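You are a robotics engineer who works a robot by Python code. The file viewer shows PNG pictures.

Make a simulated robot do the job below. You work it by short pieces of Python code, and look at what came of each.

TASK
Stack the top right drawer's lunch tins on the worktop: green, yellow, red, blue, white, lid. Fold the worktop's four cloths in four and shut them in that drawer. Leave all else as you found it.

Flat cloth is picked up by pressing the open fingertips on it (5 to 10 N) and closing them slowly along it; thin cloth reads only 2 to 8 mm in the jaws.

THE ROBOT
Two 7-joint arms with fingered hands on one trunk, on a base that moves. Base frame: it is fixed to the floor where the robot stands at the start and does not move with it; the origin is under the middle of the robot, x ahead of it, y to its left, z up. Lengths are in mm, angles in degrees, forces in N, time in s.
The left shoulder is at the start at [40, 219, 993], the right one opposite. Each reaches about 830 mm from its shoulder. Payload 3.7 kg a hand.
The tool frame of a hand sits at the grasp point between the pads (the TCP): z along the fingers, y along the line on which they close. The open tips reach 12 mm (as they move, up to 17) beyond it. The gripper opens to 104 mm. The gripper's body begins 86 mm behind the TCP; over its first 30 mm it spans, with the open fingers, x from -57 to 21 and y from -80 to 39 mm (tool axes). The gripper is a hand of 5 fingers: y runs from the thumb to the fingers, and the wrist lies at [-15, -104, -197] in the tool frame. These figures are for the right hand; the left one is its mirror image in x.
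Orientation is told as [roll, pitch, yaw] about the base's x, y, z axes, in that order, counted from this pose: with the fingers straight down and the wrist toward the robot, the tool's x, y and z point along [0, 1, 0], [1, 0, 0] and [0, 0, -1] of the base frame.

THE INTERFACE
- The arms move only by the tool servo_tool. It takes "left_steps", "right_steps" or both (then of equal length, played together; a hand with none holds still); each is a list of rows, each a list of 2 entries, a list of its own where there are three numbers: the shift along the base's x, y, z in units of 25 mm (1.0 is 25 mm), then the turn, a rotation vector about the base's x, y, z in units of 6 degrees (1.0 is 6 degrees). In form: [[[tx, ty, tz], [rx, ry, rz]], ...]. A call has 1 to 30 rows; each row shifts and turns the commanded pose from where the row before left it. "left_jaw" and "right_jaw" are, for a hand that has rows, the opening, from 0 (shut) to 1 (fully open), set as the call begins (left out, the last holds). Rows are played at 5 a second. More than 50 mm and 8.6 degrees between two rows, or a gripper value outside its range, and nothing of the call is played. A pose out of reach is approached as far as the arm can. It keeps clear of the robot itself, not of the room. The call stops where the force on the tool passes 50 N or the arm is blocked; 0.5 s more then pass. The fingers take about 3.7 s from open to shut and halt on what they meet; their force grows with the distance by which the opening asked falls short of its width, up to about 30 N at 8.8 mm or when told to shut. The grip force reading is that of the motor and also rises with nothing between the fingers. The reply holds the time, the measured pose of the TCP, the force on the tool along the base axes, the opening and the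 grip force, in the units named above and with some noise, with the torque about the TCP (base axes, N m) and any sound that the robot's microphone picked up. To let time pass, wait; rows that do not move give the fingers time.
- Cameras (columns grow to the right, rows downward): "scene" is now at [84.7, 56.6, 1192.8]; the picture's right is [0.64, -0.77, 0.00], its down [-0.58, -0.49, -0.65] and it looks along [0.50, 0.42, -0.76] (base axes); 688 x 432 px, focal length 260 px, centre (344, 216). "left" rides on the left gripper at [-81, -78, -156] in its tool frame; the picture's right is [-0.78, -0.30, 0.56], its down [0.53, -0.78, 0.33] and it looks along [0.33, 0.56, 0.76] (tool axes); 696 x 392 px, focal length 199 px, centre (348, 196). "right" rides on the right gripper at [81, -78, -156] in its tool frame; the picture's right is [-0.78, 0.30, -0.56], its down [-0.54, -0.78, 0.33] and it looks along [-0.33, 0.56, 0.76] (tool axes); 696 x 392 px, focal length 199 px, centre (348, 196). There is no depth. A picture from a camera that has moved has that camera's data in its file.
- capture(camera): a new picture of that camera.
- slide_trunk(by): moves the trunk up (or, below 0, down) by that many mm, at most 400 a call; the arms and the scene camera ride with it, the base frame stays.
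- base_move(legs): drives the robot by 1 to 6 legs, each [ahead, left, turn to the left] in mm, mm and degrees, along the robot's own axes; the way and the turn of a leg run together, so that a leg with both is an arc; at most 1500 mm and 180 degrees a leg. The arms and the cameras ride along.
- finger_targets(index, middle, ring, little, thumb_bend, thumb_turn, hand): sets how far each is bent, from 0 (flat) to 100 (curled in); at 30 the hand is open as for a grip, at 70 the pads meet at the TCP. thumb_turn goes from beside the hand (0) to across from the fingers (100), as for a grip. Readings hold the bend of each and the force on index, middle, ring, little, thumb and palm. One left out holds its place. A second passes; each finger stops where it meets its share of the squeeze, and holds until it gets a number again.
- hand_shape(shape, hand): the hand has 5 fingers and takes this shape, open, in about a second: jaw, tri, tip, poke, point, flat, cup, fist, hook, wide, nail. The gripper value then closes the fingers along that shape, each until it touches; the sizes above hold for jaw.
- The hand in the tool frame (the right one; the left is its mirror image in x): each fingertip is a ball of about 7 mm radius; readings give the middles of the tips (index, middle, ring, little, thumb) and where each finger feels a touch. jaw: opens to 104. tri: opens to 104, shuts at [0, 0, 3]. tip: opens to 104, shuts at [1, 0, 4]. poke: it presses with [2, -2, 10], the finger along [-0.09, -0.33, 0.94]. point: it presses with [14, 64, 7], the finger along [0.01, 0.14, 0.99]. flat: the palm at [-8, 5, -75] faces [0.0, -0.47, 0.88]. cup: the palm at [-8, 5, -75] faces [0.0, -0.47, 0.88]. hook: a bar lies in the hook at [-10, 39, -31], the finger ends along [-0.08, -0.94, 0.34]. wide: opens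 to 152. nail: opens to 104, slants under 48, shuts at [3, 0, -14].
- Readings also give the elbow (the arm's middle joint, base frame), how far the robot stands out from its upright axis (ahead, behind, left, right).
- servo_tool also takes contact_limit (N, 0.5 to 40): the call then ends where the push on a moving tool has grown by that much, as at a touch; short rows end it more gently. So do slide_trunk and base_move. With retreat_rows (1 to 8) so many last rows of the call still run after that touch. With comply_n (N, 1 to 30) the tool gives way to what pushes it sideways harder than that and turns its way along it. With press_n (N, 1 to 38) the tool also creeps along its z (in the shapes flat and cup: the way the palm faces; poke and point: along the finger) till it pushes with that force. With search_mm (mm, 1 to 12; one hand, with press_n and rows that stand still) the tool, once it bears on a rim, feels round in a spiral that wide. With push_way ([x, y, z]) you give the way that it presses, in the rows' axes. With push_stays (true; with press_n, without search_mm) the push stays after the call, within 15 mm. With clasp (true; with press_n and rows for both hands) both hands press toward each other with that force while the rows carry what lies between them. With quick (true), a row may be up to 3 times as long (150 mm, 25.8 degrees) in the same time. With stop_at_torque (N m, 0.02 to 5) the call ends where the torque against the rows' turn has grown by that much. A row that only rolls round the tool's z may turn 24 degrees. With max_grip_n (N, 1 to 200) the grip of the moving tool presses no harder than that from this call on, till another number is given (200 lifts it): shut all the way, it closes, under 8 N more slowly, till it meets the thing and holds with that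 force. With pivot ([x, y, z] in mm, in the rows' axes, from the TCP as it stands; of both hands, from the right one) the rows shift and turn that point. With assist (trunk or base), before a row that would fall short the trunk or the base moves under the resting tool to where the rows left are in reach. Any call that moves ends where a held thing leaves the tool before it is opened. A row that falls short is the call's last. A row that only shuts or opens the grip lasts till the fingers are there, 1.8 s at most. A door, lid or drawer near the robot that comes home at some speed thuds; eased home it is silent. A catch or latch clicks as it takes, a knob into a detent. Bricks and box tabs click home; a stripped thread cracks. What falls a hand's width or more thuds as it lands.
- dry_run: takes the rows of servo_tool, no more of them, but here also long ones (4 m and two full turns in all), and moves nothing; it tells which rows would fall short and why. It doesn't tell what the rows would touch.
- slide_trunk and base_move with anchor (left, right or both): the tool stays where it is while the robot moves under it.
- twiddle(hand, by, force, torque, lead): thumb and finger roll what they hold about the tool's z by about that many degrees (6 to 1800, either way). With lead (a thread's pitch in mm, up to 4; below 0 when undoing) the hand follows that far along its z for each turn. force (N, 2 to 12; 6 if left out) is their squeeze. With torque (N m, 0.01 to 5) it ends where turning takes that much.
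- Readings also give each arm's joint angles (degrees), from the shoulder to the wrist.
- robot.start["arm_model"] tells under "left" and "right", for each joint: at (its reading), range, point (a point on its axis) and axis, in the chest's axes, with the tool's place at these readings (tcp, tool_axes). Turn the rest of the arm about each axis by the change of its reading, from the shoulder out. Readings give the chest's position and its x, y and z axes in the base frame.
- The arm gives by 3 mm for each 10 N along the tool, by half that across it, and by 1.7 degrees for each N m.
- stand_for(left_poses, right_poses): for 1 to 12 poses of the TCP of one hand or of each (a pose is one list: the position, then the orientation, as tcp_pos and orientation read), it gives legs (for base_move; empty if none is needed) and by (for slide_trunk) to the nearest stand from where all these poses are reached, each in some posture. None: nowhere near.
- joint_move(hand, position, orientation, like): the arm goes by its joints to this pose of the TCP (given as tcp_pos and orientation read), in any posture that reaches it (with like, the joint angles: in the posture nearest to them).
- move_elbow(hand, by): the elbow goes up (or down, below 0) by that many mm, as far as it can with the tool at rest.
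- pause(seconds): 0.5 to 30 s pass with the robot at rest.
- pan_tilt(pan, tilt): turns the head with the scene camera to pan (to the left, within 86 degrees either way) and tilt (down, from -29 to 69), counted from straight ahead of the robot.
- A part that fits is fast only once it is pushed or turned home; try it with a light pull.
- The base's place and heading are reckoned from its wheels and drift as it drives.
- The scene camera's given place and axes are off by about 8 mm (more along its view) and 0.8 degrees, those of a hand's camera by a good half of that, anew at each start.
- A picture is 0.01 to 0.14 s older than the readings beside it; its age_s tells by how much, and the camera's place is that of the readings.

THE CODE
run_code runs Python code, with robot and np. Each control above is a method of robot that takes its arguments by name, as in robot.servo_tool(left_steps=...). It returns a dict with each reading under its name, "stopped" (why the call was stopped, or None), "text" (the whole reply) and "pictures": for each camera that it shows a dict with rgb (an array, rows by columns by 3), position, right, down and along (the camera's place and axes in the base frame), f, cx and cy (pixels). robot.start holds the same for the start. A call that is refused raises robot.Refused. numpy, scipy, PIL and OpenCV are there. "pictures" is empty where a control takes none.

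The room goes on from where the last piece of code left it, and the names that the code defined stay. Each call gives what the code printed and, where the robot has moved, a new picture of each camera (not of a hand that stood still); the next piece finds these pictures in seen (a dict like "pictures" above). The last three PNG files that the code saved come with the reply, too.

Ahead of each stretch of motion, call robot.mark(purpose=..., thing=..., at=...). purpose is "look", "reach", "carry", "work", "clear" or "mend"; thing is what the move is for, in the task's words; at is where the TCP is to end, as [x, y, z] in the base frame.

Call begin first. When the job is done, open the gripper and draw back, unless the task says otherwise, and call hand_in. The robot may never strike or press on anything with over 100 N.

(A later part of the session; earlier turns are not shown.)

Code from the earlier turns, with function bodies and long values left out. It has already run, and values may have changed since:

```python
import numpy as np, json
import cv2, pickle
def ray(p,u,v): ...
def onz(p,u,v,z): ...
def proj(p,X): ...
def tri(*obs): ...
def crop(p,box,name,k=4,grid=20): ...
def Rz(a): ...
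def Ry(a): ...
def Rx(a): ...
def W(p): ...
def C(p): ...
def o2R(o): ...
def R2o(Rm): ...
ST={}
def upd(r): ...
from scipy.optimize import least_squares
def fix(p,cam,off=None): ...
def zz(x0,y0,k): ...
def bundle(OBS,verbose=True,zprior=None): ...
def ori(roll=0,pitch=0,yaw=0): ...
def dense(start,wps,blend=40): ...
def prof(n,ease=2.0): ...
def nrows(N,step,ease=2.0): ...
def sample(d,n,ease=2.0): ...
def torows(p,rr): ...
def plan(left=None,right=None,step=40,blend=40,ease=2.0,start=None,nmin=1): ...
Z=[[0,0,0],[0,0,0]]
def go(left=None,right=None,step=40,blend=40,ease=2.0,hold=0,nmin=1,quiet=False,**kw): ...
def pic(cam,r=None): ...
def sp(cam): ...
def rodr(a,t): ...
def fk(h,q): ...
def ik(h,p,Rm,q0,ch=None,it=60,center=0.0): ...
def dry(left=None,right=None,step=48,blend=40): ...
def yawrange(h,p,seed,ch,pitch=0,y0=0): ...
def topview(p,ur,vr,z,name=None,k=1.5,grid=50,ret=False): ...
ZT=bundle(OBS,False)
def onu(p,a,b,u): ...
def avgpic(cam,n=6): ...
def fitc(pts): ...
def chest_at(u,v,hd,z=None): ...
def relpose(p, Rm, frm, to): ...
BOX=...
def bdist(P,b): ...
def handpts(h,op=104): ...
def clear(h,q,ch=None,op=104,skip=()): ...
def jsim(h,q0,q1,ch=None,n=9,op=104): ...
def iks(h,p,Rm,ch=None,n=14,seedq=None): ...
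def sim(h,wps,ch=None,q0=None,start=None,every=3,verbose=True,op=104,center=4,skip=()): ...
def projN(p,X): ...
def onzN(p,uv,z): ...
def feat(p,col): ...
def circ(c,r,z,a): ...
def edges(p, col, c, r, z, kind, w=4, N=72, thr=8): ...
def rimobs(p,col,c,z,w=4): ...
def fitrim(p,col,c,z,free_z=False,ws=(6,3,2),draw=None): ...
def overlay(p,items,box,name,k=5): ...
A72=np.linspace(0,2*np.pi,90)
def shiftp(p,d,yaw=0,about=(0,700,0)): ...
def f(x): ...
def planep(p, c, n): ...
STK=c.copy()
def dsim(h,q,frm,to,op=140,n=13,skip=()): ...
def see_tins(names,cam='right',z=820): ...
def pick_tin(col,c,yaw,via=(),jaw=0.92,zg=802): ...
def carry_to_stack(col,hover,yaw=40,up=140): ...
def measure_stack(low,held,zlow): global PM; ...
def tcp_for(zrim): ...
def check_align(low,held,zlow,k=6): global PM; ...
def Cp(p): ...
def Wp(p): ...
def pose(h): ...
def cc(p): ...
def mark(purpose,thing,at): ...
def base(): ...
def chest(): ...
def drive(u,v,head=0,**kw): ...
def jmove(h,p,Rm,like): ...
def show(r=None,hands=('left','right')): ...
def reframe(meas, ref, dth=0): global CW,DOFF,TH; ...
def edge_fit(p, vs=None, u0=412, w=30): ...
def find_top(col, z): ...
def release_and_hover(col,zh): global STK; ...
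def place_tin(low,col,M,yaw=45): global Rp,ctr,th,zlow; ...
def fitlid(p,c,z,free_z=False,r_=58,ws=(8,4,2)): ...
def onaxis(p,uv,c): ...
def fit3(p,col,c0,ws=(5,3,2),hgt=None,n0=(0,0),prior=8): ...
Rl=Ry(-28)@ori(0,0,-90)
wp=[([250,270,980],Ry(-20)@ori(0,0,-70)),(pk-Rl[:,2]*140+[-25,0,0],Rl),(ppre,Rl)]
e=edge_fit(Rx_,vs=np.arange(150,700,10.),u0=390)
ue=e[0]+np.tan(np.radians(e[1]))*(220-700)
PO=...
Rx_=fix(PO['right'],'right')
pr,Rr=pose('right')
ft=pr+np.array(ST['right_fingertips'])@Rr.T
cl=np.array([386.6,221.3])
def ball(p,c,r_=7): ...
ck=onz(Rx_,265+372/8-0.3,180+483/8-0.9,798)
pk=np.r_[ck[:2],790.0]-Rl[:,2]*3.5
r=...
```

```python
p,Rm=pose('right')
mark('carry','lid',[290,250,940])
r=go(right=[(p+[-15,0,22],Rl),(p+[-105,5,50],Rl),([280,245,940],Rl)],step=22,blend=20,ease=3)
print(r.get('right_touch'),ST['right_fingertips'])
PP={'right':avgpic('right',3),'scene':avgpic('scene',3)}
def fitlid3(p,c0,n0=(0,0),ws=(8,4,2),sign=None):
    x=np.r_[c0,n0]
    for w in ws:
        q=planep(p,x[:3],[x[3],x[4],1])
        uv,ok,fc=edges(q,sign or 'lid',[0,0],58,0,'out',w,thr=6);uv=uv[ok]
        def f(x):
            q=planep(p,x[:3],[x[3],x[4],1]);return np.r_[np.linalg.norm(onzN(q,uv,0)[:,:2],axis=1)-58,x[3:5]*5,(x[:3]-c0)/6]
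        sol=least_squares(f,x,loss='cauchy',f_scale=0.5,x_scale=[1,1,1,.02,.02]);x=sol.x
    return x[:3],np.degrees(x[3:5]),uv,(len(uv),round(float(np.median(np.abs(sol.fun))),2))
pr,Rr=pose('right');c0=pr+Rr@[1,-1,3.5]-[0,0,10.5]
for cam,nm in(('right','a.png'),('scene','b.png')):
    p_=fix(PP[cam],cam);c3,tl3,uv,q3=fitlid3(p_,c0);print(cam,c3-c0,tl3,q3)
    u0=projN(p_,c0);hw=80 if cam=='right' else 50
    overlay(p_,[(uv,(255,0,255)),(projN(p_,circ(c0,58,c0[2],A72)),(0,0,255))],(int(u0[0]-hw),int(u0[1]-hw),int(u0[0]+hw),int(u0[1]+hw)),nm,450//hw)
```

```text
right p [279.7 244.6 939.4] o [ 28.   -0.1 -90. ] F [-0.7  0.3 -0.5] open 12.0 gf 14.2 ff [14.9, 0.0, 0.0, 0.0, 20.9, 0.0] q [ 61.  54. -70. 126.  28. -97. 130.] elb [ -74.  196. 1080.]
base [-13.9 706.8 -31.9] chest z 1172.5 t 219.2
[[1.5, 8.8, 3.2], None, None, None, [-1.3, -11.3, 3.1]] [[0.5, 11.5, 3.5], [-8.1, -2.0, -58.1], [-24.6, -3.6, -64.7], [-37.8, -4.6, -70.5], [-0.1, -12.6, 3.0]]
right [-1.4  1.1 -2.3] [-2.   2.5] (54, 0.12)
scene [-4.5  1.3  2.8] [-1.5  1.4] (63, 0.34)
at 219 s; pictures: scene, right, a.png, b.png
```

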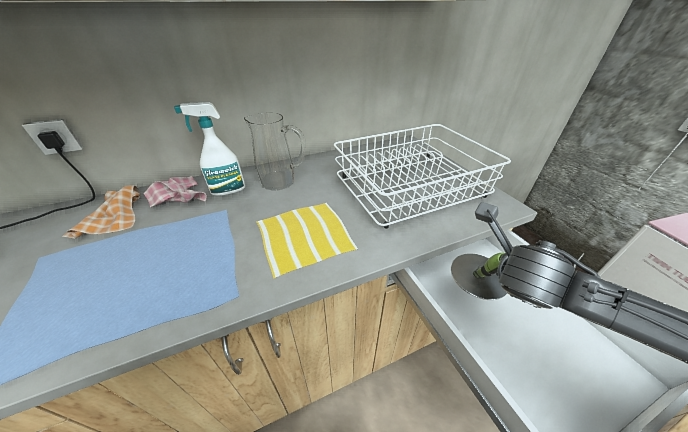

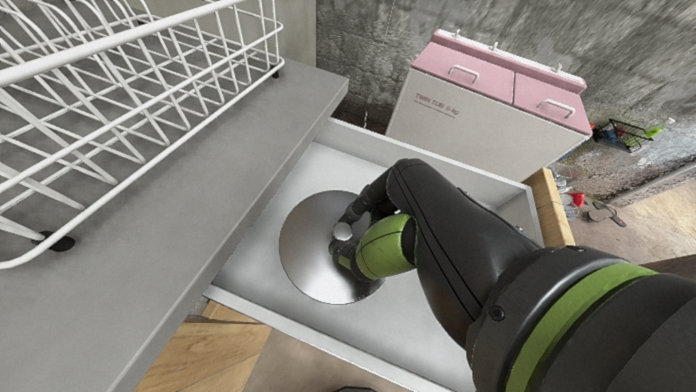

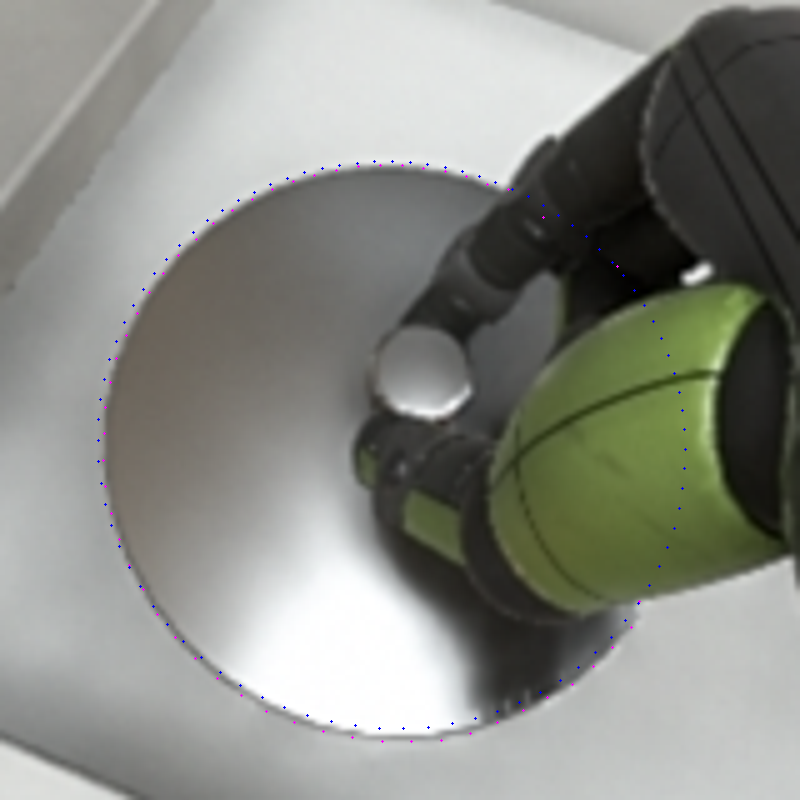

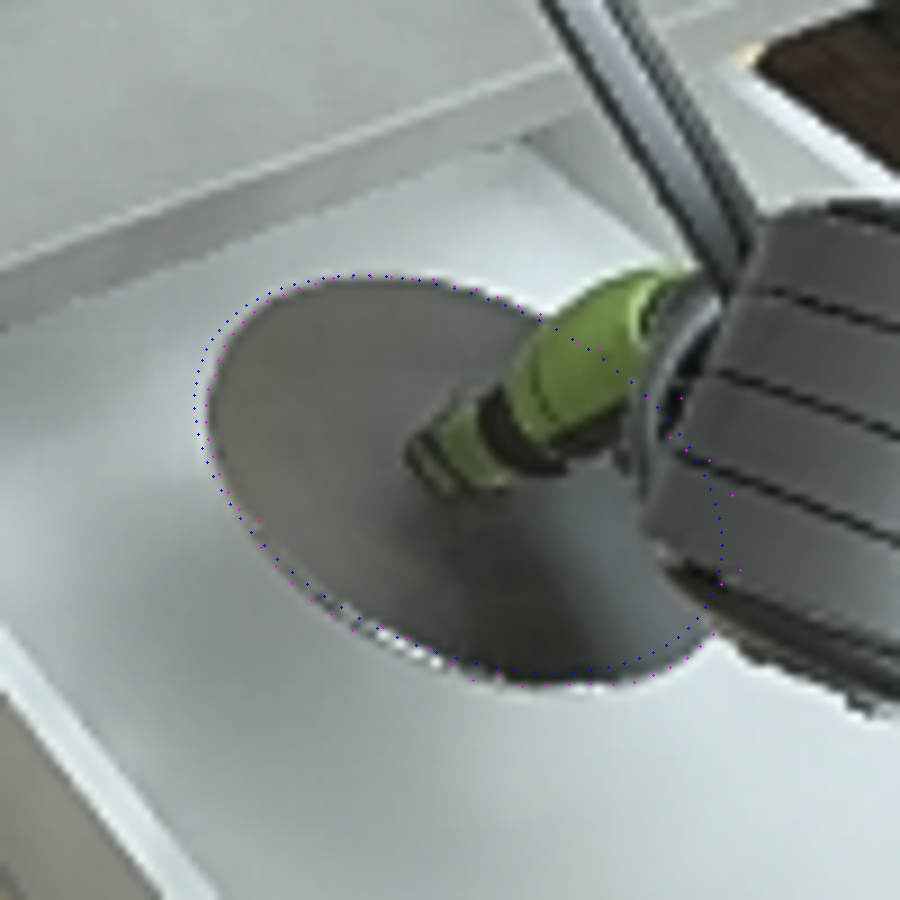

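```python
PLACE=(85,1040,35.5)
Rlp=Rz(120)@Rl
pc,Rc=relpose([545,1250,1185],Rlp,PLACE,base())
wp=[(pc,Rc)]
w,cl_,q=sim('right',wp,verbose=False,op=20);print(w,cl_,q.round(),dsim('right',q,base(),PLACE,116))
print(sim('right',[([541,1389,1175],Rlp),([541,1389,1155],Rlp)],ch=chest_at(*PLACE),q0=q,start=(np.array([545,1250,1185.]),Rlp),verbose=False,op=20))
t=dry(right=wp,step=35)['text']
if 'every row' in t:
    mark('carry','lid',[541,1389,1160])
    r=go(right=wp,step=32,ease=3)
    r=drive(*PLACE);show(r,['right'])
    STK[:2]=find_top('white',STK[2]);print(STK)
    M=measure_stack('white',None,STK[2])
    pr,Rr=pose('right');c0=pr+Rr@[1,-1,3.5]-[0,0,10.5]
    for cam,nm in(('right','a.png'),('scene','b.png')):
        p_=fix(PM[cam],cam);c3,tl3,uv,q3=fitlid3(p_,c0);print(cam,c3-c0,tl3,q3);M[cam+'_held']=(Rr.T@(c3-pr),tl3)
        u0=projN(p_,c0);hw=150 if cam=='right' else 90
        overlay(p_,[(uv,(255,0,255)),(projN(p_,circ(M[cam][0],57,STK[2],A72)),(0,0,255))],(int(u0[0]-hw*1.3),int(u0[1]-hw),int(u0[0]+hw*.7),int(u0[1]+hw*.6)),nm,600//hw)
```

```text
0 (102, 'counter', 'tip', 2) [ 94.  42. -59. 109.  75. -86.  79.] (70, 'kettle', 'fing', np.float64(1.0))
(0, (77, 'kettle', 'fing', 6), array([ 96.4,  21.6, -71. ,  87.5,  66.5, -76.4,  80.8]))
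9 rows: every row is in reach
right p [ 357.3  363.4 1184.7] o [ 27.9   0.2 -37.3] F [-0.5  1.1 -0.5] open 10.5 gf 14.2 ff [14.7, 0.0, 0.1, 0.1, 26.3, 0.0] q [ 90.  40. -53. 109.  73. -90.  78.] elb [  17.  201. 1185.]
base [-13.9 706.8 -31.9] chest z 1173.7 t 222.0
  * cut short: leg 1
right p [ 545.4 1246.4 1184.6] o [27.9  0.2 29.7] F [-0.8 -0.1 -0.6] open 10.4 gf 13.3 ff [15.0, 0.0, 0.0, 0.0, 25.6, 0.1] q [ 90.  40. -53. 109.  73. -90.  78.] elb [ 562.  870. 1185.]
base [  82.1 1034.6   35.1] chest z 1173.7 t 225.5
[ 547.3 1383.4 1142.6]
right white [ 545.2 1382.9] (72, 0.2) 3d [ 545.2 1382.6 1142.7] [ 0.2 -0.3] (74, 0.13)
scene white [ 548.3 1383.6] (71, 0.34) 3d [ 546.  1381.9 1144. ] [0.4 0.3] (73, 0.26)
right [-1.8  0.2  2.1] [-9.1  1.9] (35, 0.29)
scene [ 0.4 -0.9  1.2] [ 1.  -0.8] (69, 0.38)
at 226 s; pictures: scene, right, left, a.png, b.png
```

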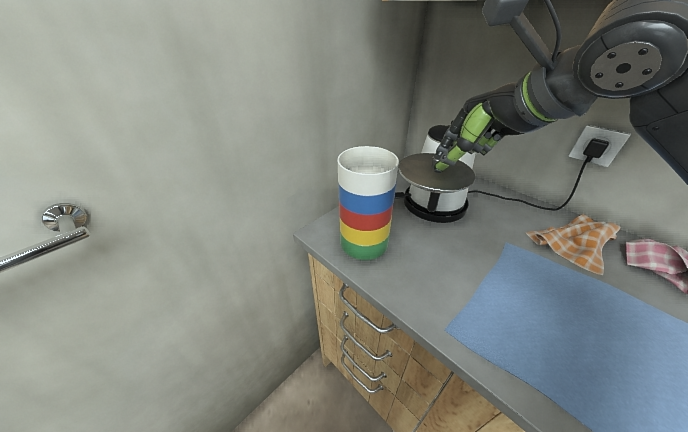

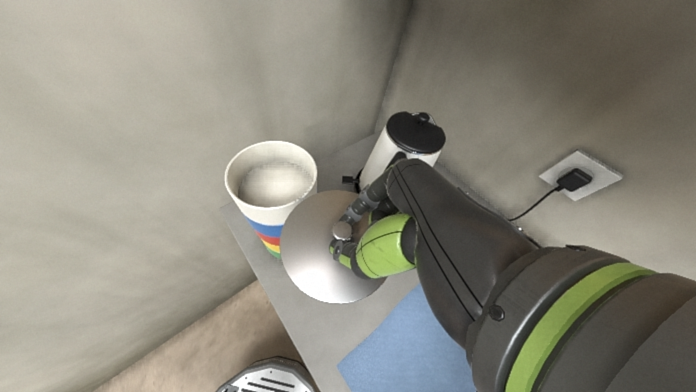

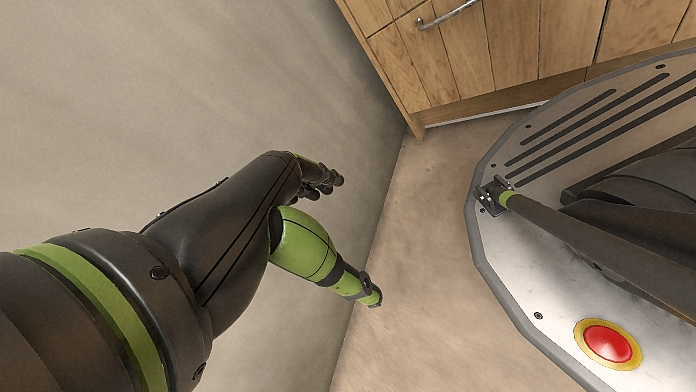

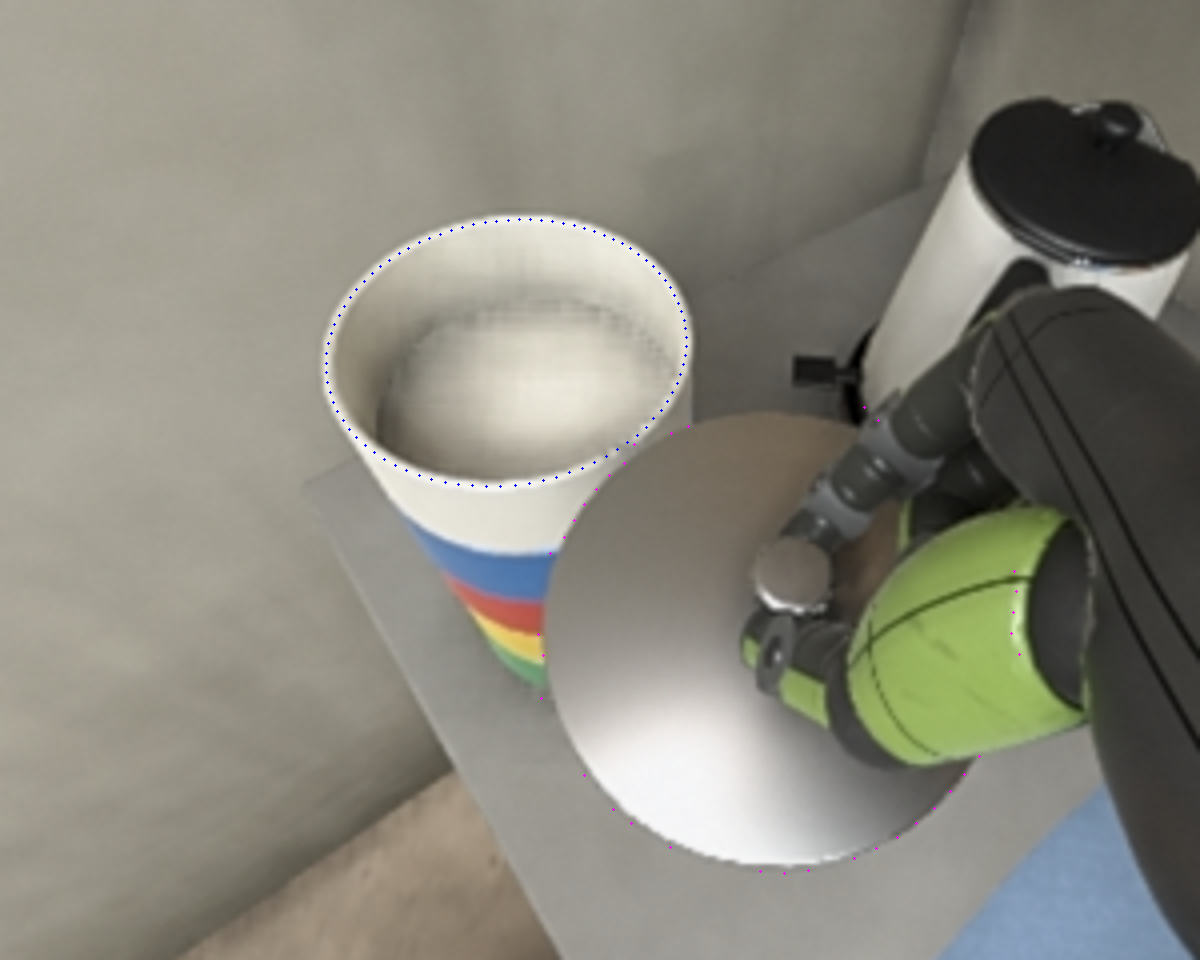

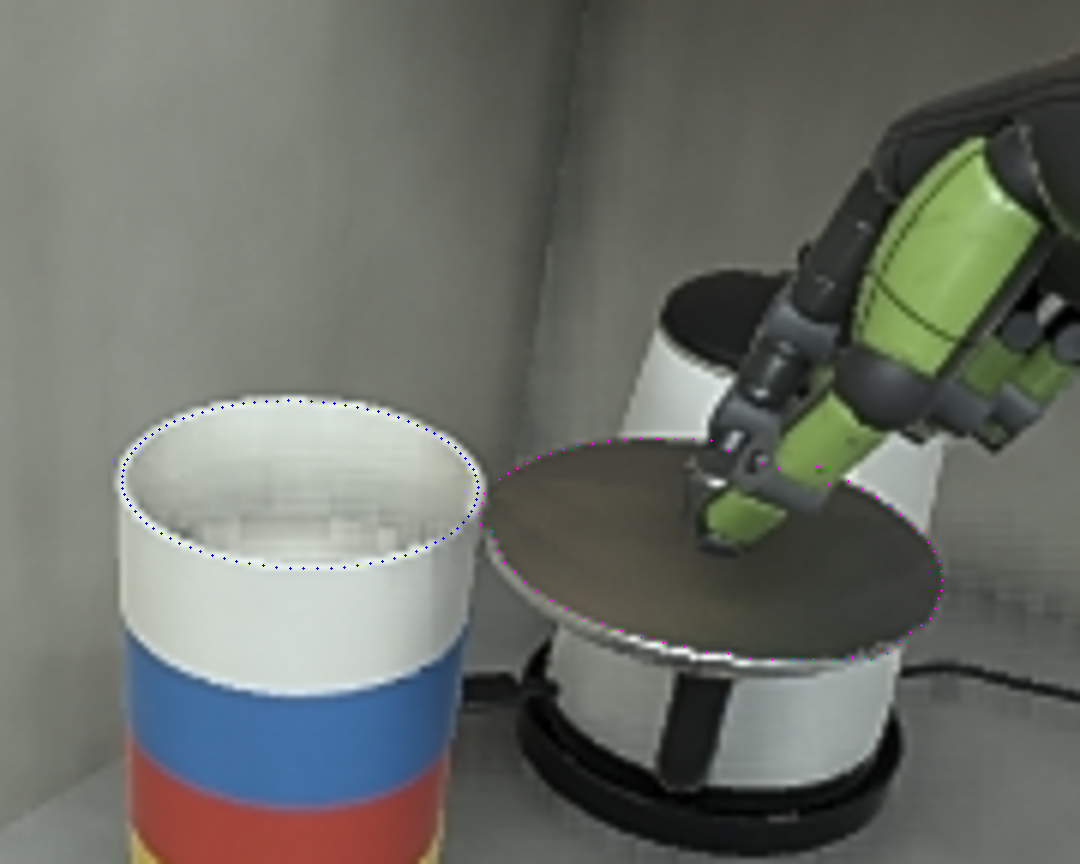

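```python
ctr=np.array([543.6,1382.6]);zlow=STK[2]
pr,Rr=pose('right');th=Rr.T@(c0+[-1,-1.2,-1.7]-pr);Rp=Rr.copy()
pa=tcp_for(zlow+8+6)
mark('carry','lid',tcp_for(zlow+3))
r=go(right=[(pa+[0,0,16],Rp),(pa,Rp)],step=20,ease=3,blend=14)
PM={'right':avgpic('right',4),'scene':avgpic('scene',4)};pr,Rr=pose('right');ch_=pr+Rr@th;print(ch_-np.r_[ctr,zlow])
for cam,nm in(('right','a.png'),('scene','b.png')):
    p_=fix(PM[cam],cam);b=np.array([4.3,0.6])*(cam=='scene');u0=projN(p_,ch_);hw=90 if cam=='right' else 45
    if cam=='scene': print(fitlid3(p_,ch_+[3,0,1])[:2])
    overlay(p_,[(projN(p_,circ(ctr+b,58,zlow,A72)),(255,0,255)),(projN(p_,circ(ctr+b,58,zlow-44.7,A72)),(255,0,0)),(projN(p_,circ(ch_[:2]+b,58,ch_[2],A72)),(0,0,255))],(int(u0[0]-hw),int(u0[1]-hw),int(u0[0]+hw),int(u0[1]+hw)),nm,450//hw)
```

```text
right p [ 546.2 1384.1 1171.8] o [27.8  0.2 29.7] F [-1.2 -0.1 -0.6] open 11.2 gf 14.0 ff [13.6, 0.1, 0.0, 0.0, 18.4, 0.0] q [ 92.  19. -60.  86.  62. -84.  76.] elb [ 544.  989. 1194.]
base [  82.1 1034.6   35.1] chest z 1173.5 t 228.2
[-0.5  2.  14.4]
(array([ 531.5, 1374. , 1161.9]), array([-3.7, -5. ]))
at 228 s; pictures: scene, right, a.png, b.png
```

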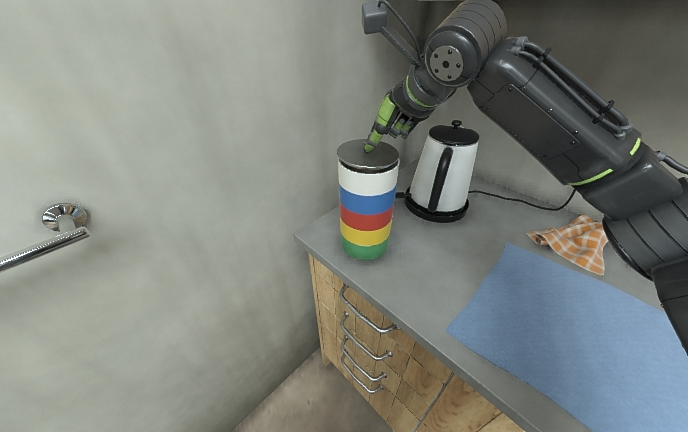

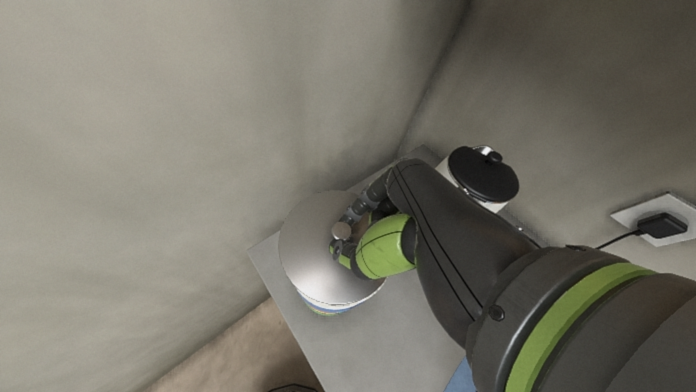

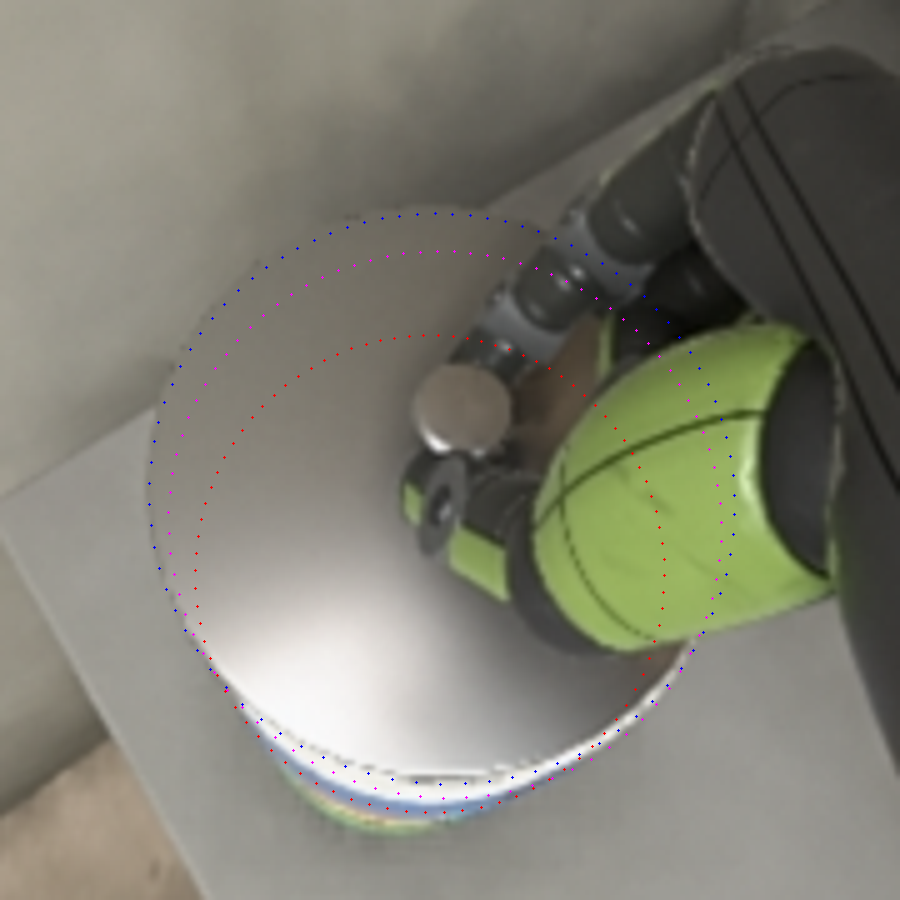

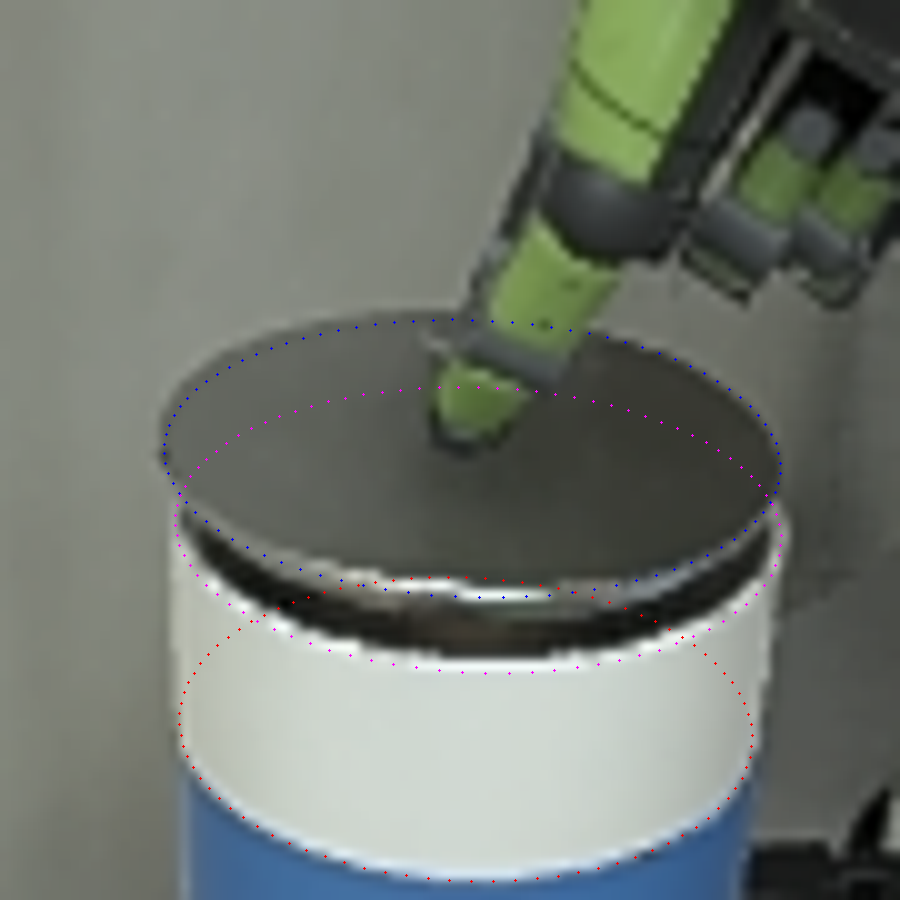

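```python
pr,Rr=pose('right');th=th+Rr.T@np.array([0,0,1.6]);ctr=np.array([542.8,1382.3])
r=go(right=[(tcp_for(zlow+8+3),Rp),(tcp_for(zlow-4),Rp)],step=2,ease=0,blend=0,contact_limit=4)
pr,Rr=pose('right');ch_=pr+Rr@th;print(ch_-np.r_[ctr,zlow],C(ST['right_ft_torque']).round(2).tolist())
PM={'right':avgpic('right',4),'scene':avgpic('scene',4)}
crop(PM['scene'],(325,115,415,205),'a.png',10,0);crop(PM['right'],(260,170,420,330),'b.png',5,0)
```

```text
* stopped in row 10 (right hand): the force on the tool changed by as much as was asked; the commanded pose now lies on the row's line, as far along as the tool got
right p [ 545.7 1381.4 1159.1] o [27.8  0.2 29.7] F [-1.1  0.  -0.3] open 11.2 gf 13.7 ff [14.1, 0.1, 0.1, 0.1, 18.7, 0.0] q [ 91.  20. -62.  88.  62. -83.  77.] elb [ 546.  983. 1187.]
base [  82.1 1034.6   35.1] chest z 1172.7 t 230.6
[-0.3 -0.5  3.3] [-0.04, -0.1, -0.1]
at 231 s; pictures: scene, right, a.png, b.png
```

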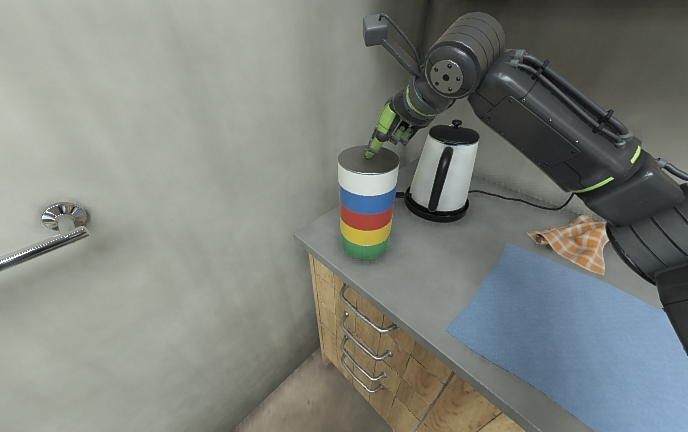

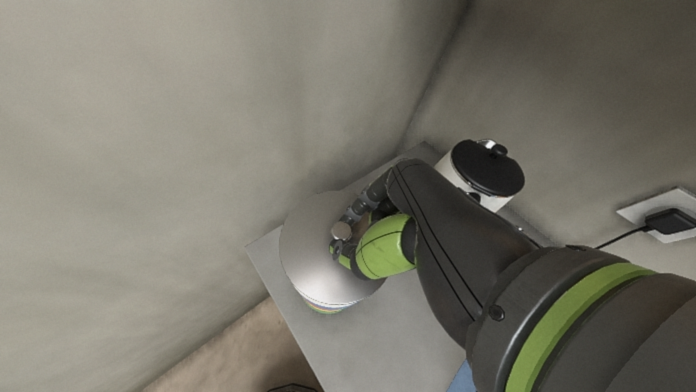

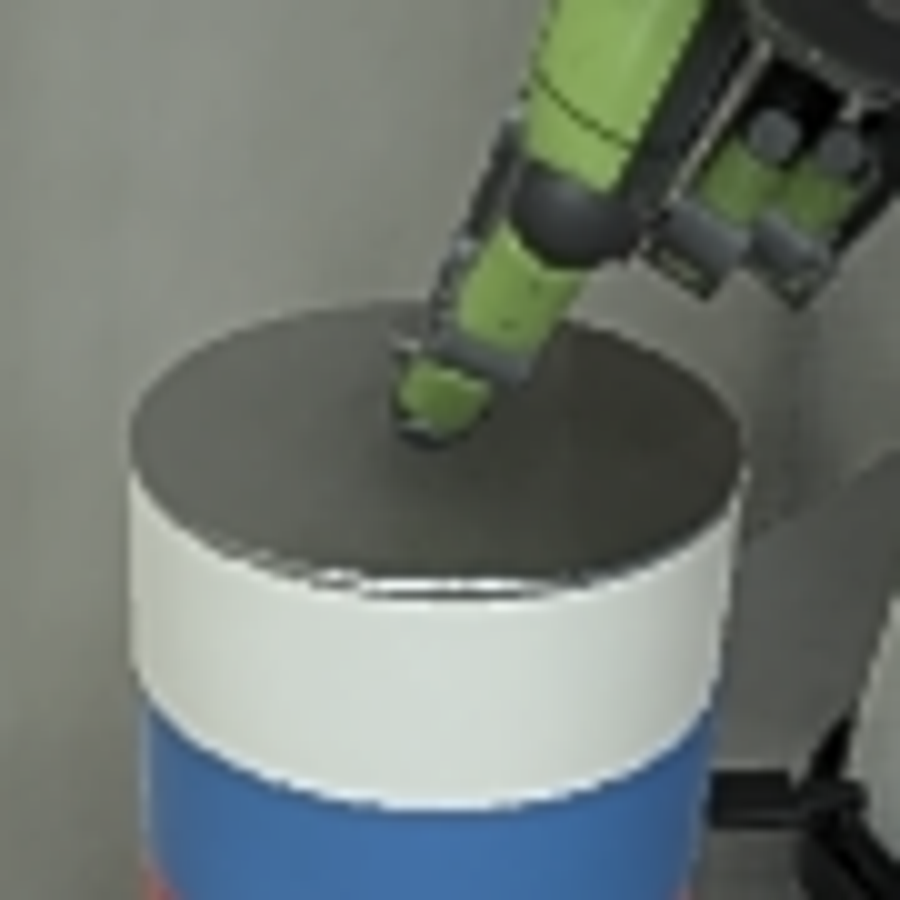

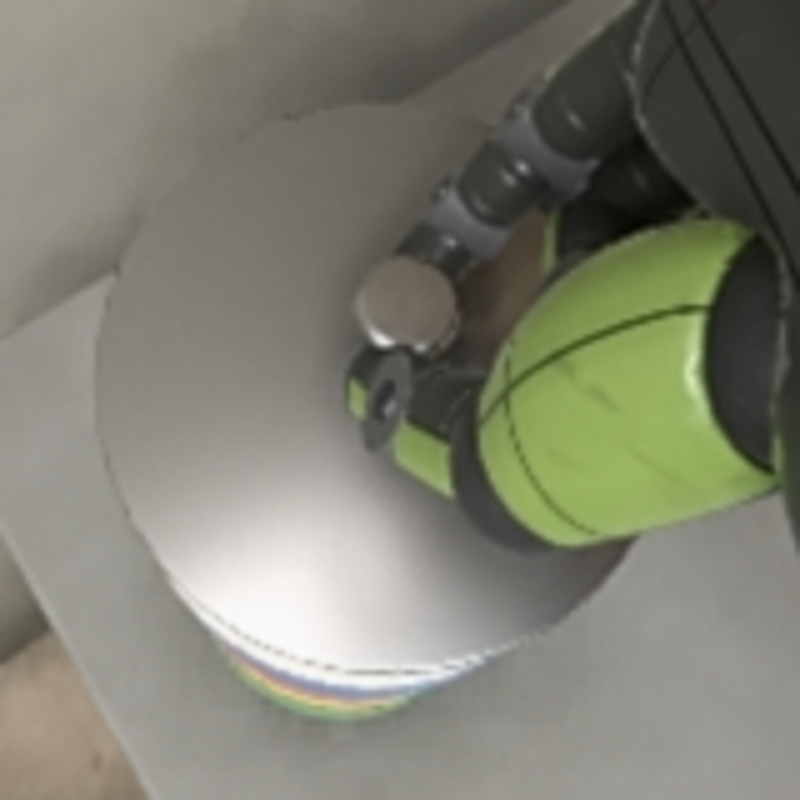

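```python
mark('work','lid',pose('right')[0])
r=robot.servo_tool(right_steps=[Z]*5,press_n=12,push_way=[0,0,-1]);show(r,['right'])
pr,Rr=pose('right');print(pr+Rr@th-np.r_[ctr,zlow],r.get('right_touch'))
mark('clear','lid',[500,1230,1200])
r=robot.servo_tool(right_steps=[Z],right_jaw=0.45);upd(r)
p,Rm=pose('right')
r=go(right=[(p-Rm[:,2]*45+[0,0,10],Rm),([500,1230,1195],ori(10,0,35))],step=30,blend=25,right_jaw=1.0)
PM={'right':avgpic('right',4),'scene':avgpic('scene',4)}
crop(PM['scene'],(320,125,420,270),'a.png',7,0);crop(PM['right'],(150,40,350,240),'b.png',4,0)
```

```text
right p [ 545.3 1381.2 1158.7] o [28.2 -0.3 29.7] F [-0.7 -0.7 11.1] open 11.5 gf 13.4 ff [20.4, 0.0, 0.0, 0.0, 37.8, 0.0] q [ 90.  20. -62.  88.  61. -82.  77.] elb [ 546.  982. 1185.]
base [  82.1 1034.6   35.1] chest z 1172.5 t 231.8
[-0.6 -0.5  2.9] [[-1.3, 9.0, 5.3], None, None, None, [-1.4, -11.9, 4.6]]
right p [ 499.7 1229.  1186.6] o [ 9.8  0.4 34.9] F [-0.2  0.2 -0.1] open 93.0 gf 0.1 ff [0.0, 0.0, 0.0, 0.0, 0.1, 0.0] q [ 102.   34.  -62.  111.   77. -102.   76.] elb [ 555.  899. 1237.]
base [  82.1 1034.6   35.2] chest z 1172.3 t 236.1
at 240 s; pictures: scene, right, a.png, b.png
```

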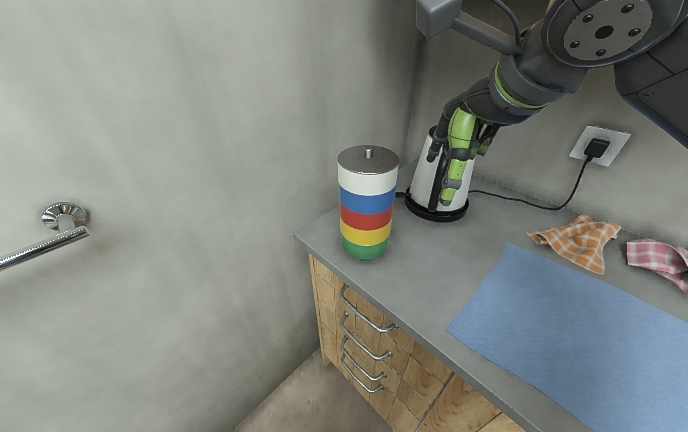

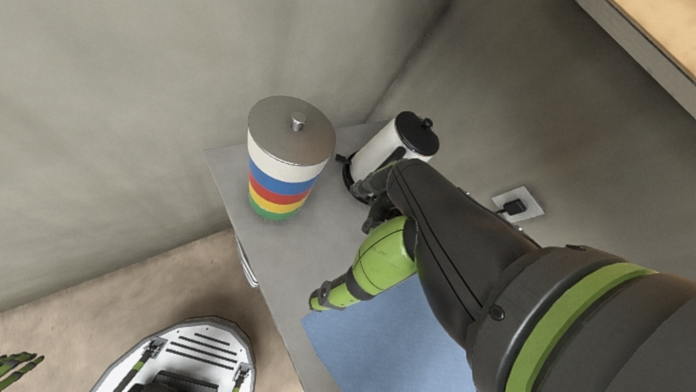

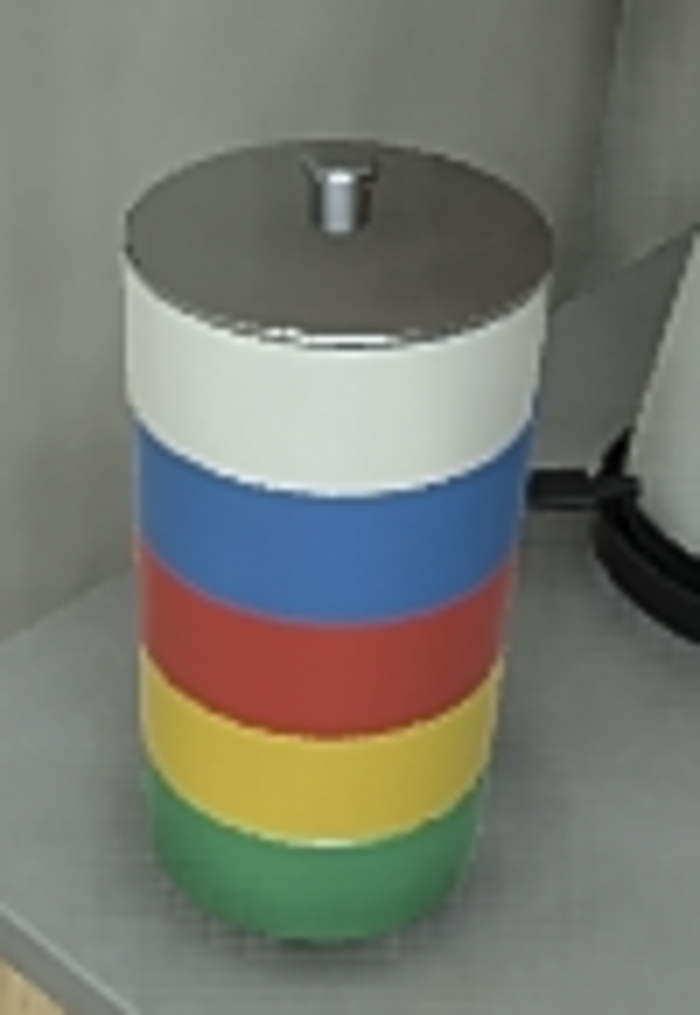

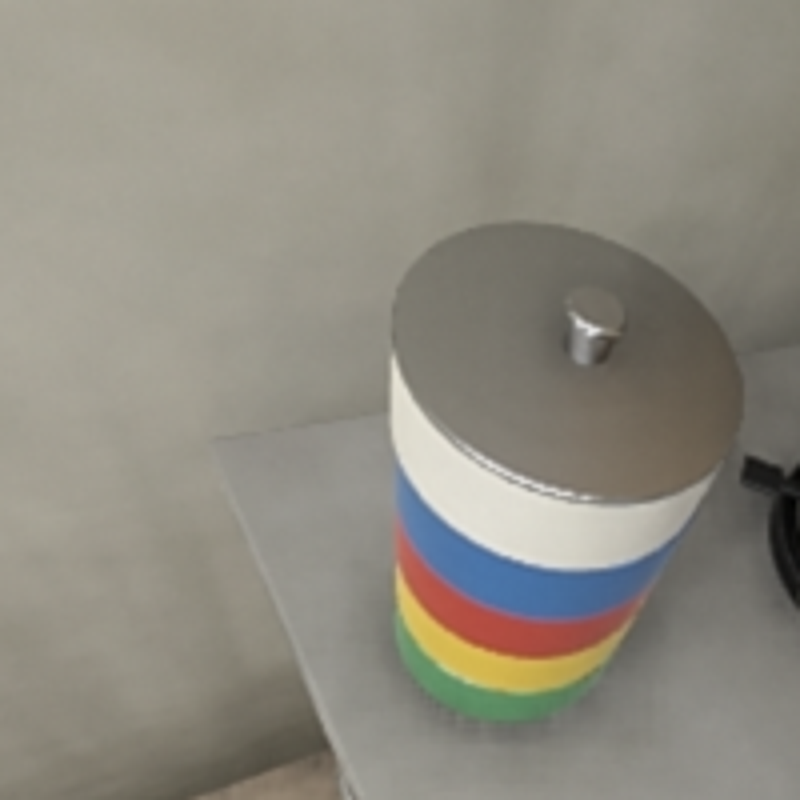

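```python
BOX['stack']=([483,1322,914],[603,1443,1166]);BOX['counter']=([410,-90,882],[1030,1565,914]);BOX['rack']=([510,-45,914],[830,375,1043])
ST1=(55,930,-2)
print(dsim('right',ST['right_joint angles'],base(),ST1,104),dsim('left',ST['left_joint angles'],base(),ST1,104))
mark('reach','blue cloth',[625,750,1000])
r=drive(*ST1);show(r)
r=robot.hand_shape(shape='jaw',hand='right');upd(r)
r=robot.pan_tilt(pan=0,tilt=42);upd(r)
Sx=fix(avgpic('scene',4),'scene');e=edge_fit(Sx,u0=420);print(e,edge_fit(fix(avgpic('right',2),'right'),u0=420))
```

```text
(54, 'stack', 'tip', np.float64(0.0)) (149, 'wallL', 'fing', np.float64(0.0))
left p [ 123.8 1256.8  509.6] o [  0.  -10.   -1.5] F [ 0.2 -0.4 -0.3] open 103.8 gf 0.0 ff [0.0, 0.1, 0.0, 0.0, 0.0, 0.0] q [-50.  17.  -1.  73.   8.  24.  10.] elb [-113. 1252.  961.]
right p [ 503.2  841.  1186.7] o [ 9.8  0.5 -1.6] F [-0.2  0.5  0. ] open 93.9 gf 0.1 ff [0.0, 0.1, 0.0, 0.0, 0.1, 0.1] q [ 102.   34.  -62.  111.   77. -102.   76.] elb [ 350.  542. 1237.]
base [ 58.2 934.1  -1.6] chest z 1172.3 t 243.4
(np.float64(401.49887906715225), np.float64(3.461497739519803), np.int64(49), 60) (np.float64(405.1743071291615), np.float64(3.0449467106990906), np.int64(42), 44)
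at 249 s; pictures: scene, right, left
```

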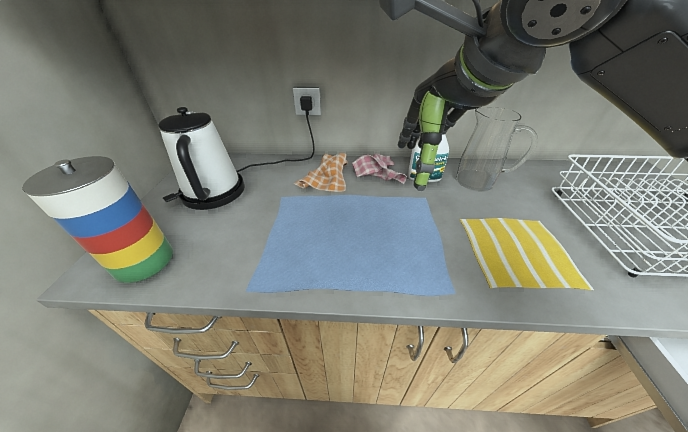

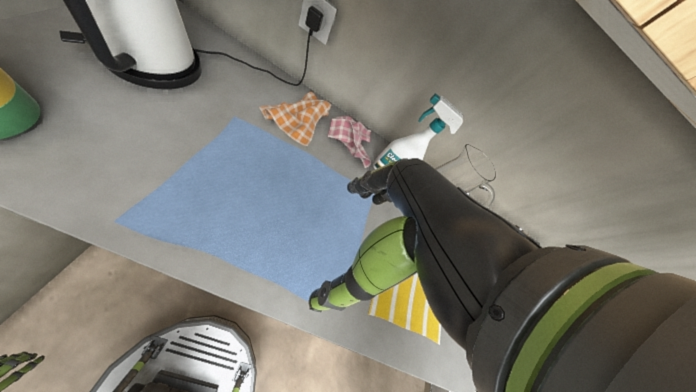

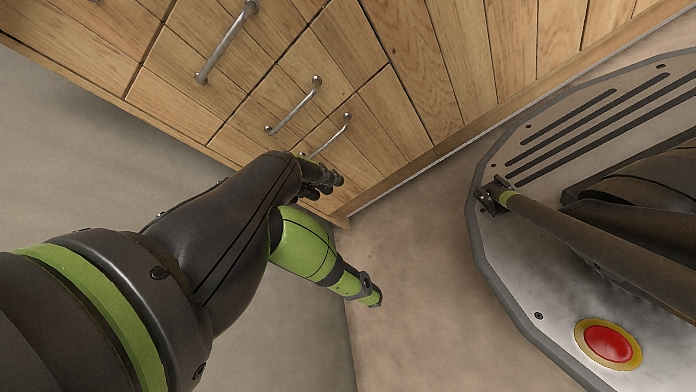

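```python
def realign(vshift=0,u0=416):
    Sx=fix(avgpic('scene',3),'scene');u7,a,n,N=edge_fit(Sx,u0=u0);vb=base()[1]
    if n<15: print('edge weak',n,N);return
    ue=u7+np.tan(np.radians(a))*(vb-700);reframe([ue,vb],[416,vb+vshift],a);print('realigned du',round(416-ue,1),'deg',round(a,2),n,N,'base',np.array(base()))
realign()
Sx=fix(avgpic('scene',4),'scene');print(edge_fit(Sx),'rack foot',onz(Sx,633,277,ZT),'blue FR',onz(Sx,455,294,ZT))
def mask_of(im,col):
    hsv=cv2.cvtColor(im,cv2.COLOR_RGB2HSV).astype(int);h,s_,v=hsv[...,0],hsv[...,1],hsv[...,2]
    m={'blue':(h>95)&(h<120)&(s_>35)&(v>60),'yellow':((h>18)&(h<32)&(s_>90))|((v>200)&(s_<60))}[col]
    return m.astype('u1')
def corners(p,col,ur,vr,z=None,k=1.0):
    z=z or ZT+1.5;im=topview(p,ur,vr,z,k=k,ret=True);m=cv2.morphologyEx(mask_of(im,col),cv2.MORPH_CLOSE,np.ones((7,7)))
    n,lab,stt,_=cv2.connectedComponentsWithStats(m);j=1+stt[1:,4].argmax();yy,xx=np.nonzero(lab==j);P=np.c_[ur[1]-yy/k,vr[1]-xx/k]
    return {nm:P[(P@np.array(d)).argmax()] for nm,d in dict(FL=(-1,1),FR=(-1,-1),BL=(1,1),BR=(1,-1)).items()},P
CB,Pb=corners(Sx,'blue',(420,830),(650,1250));print(CB,Pb.mean(0))
topview(Sx,(380,1060),(300,1500),ZT,'a.png',k=1.1,grid=100)
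```

```text
realigned du 0.3 deg 3.5 51 63 base [ 59.2 912.2   1.9]
(np.float64(415.9299796626077), np.float64(-0.004138199421742605), np.int64(65), 75) rack foot [529.8 337.3 914. ] blue FR [470.2 719.6 914. ]
{'FL': array([ 455., 1138.]), 'FR': array([471., 719.]), 'BL': array([ 768., 1137.]), 'BR': array([783., 723.])} [622.1 926.2]
at 255 s; pictures: a.png
```

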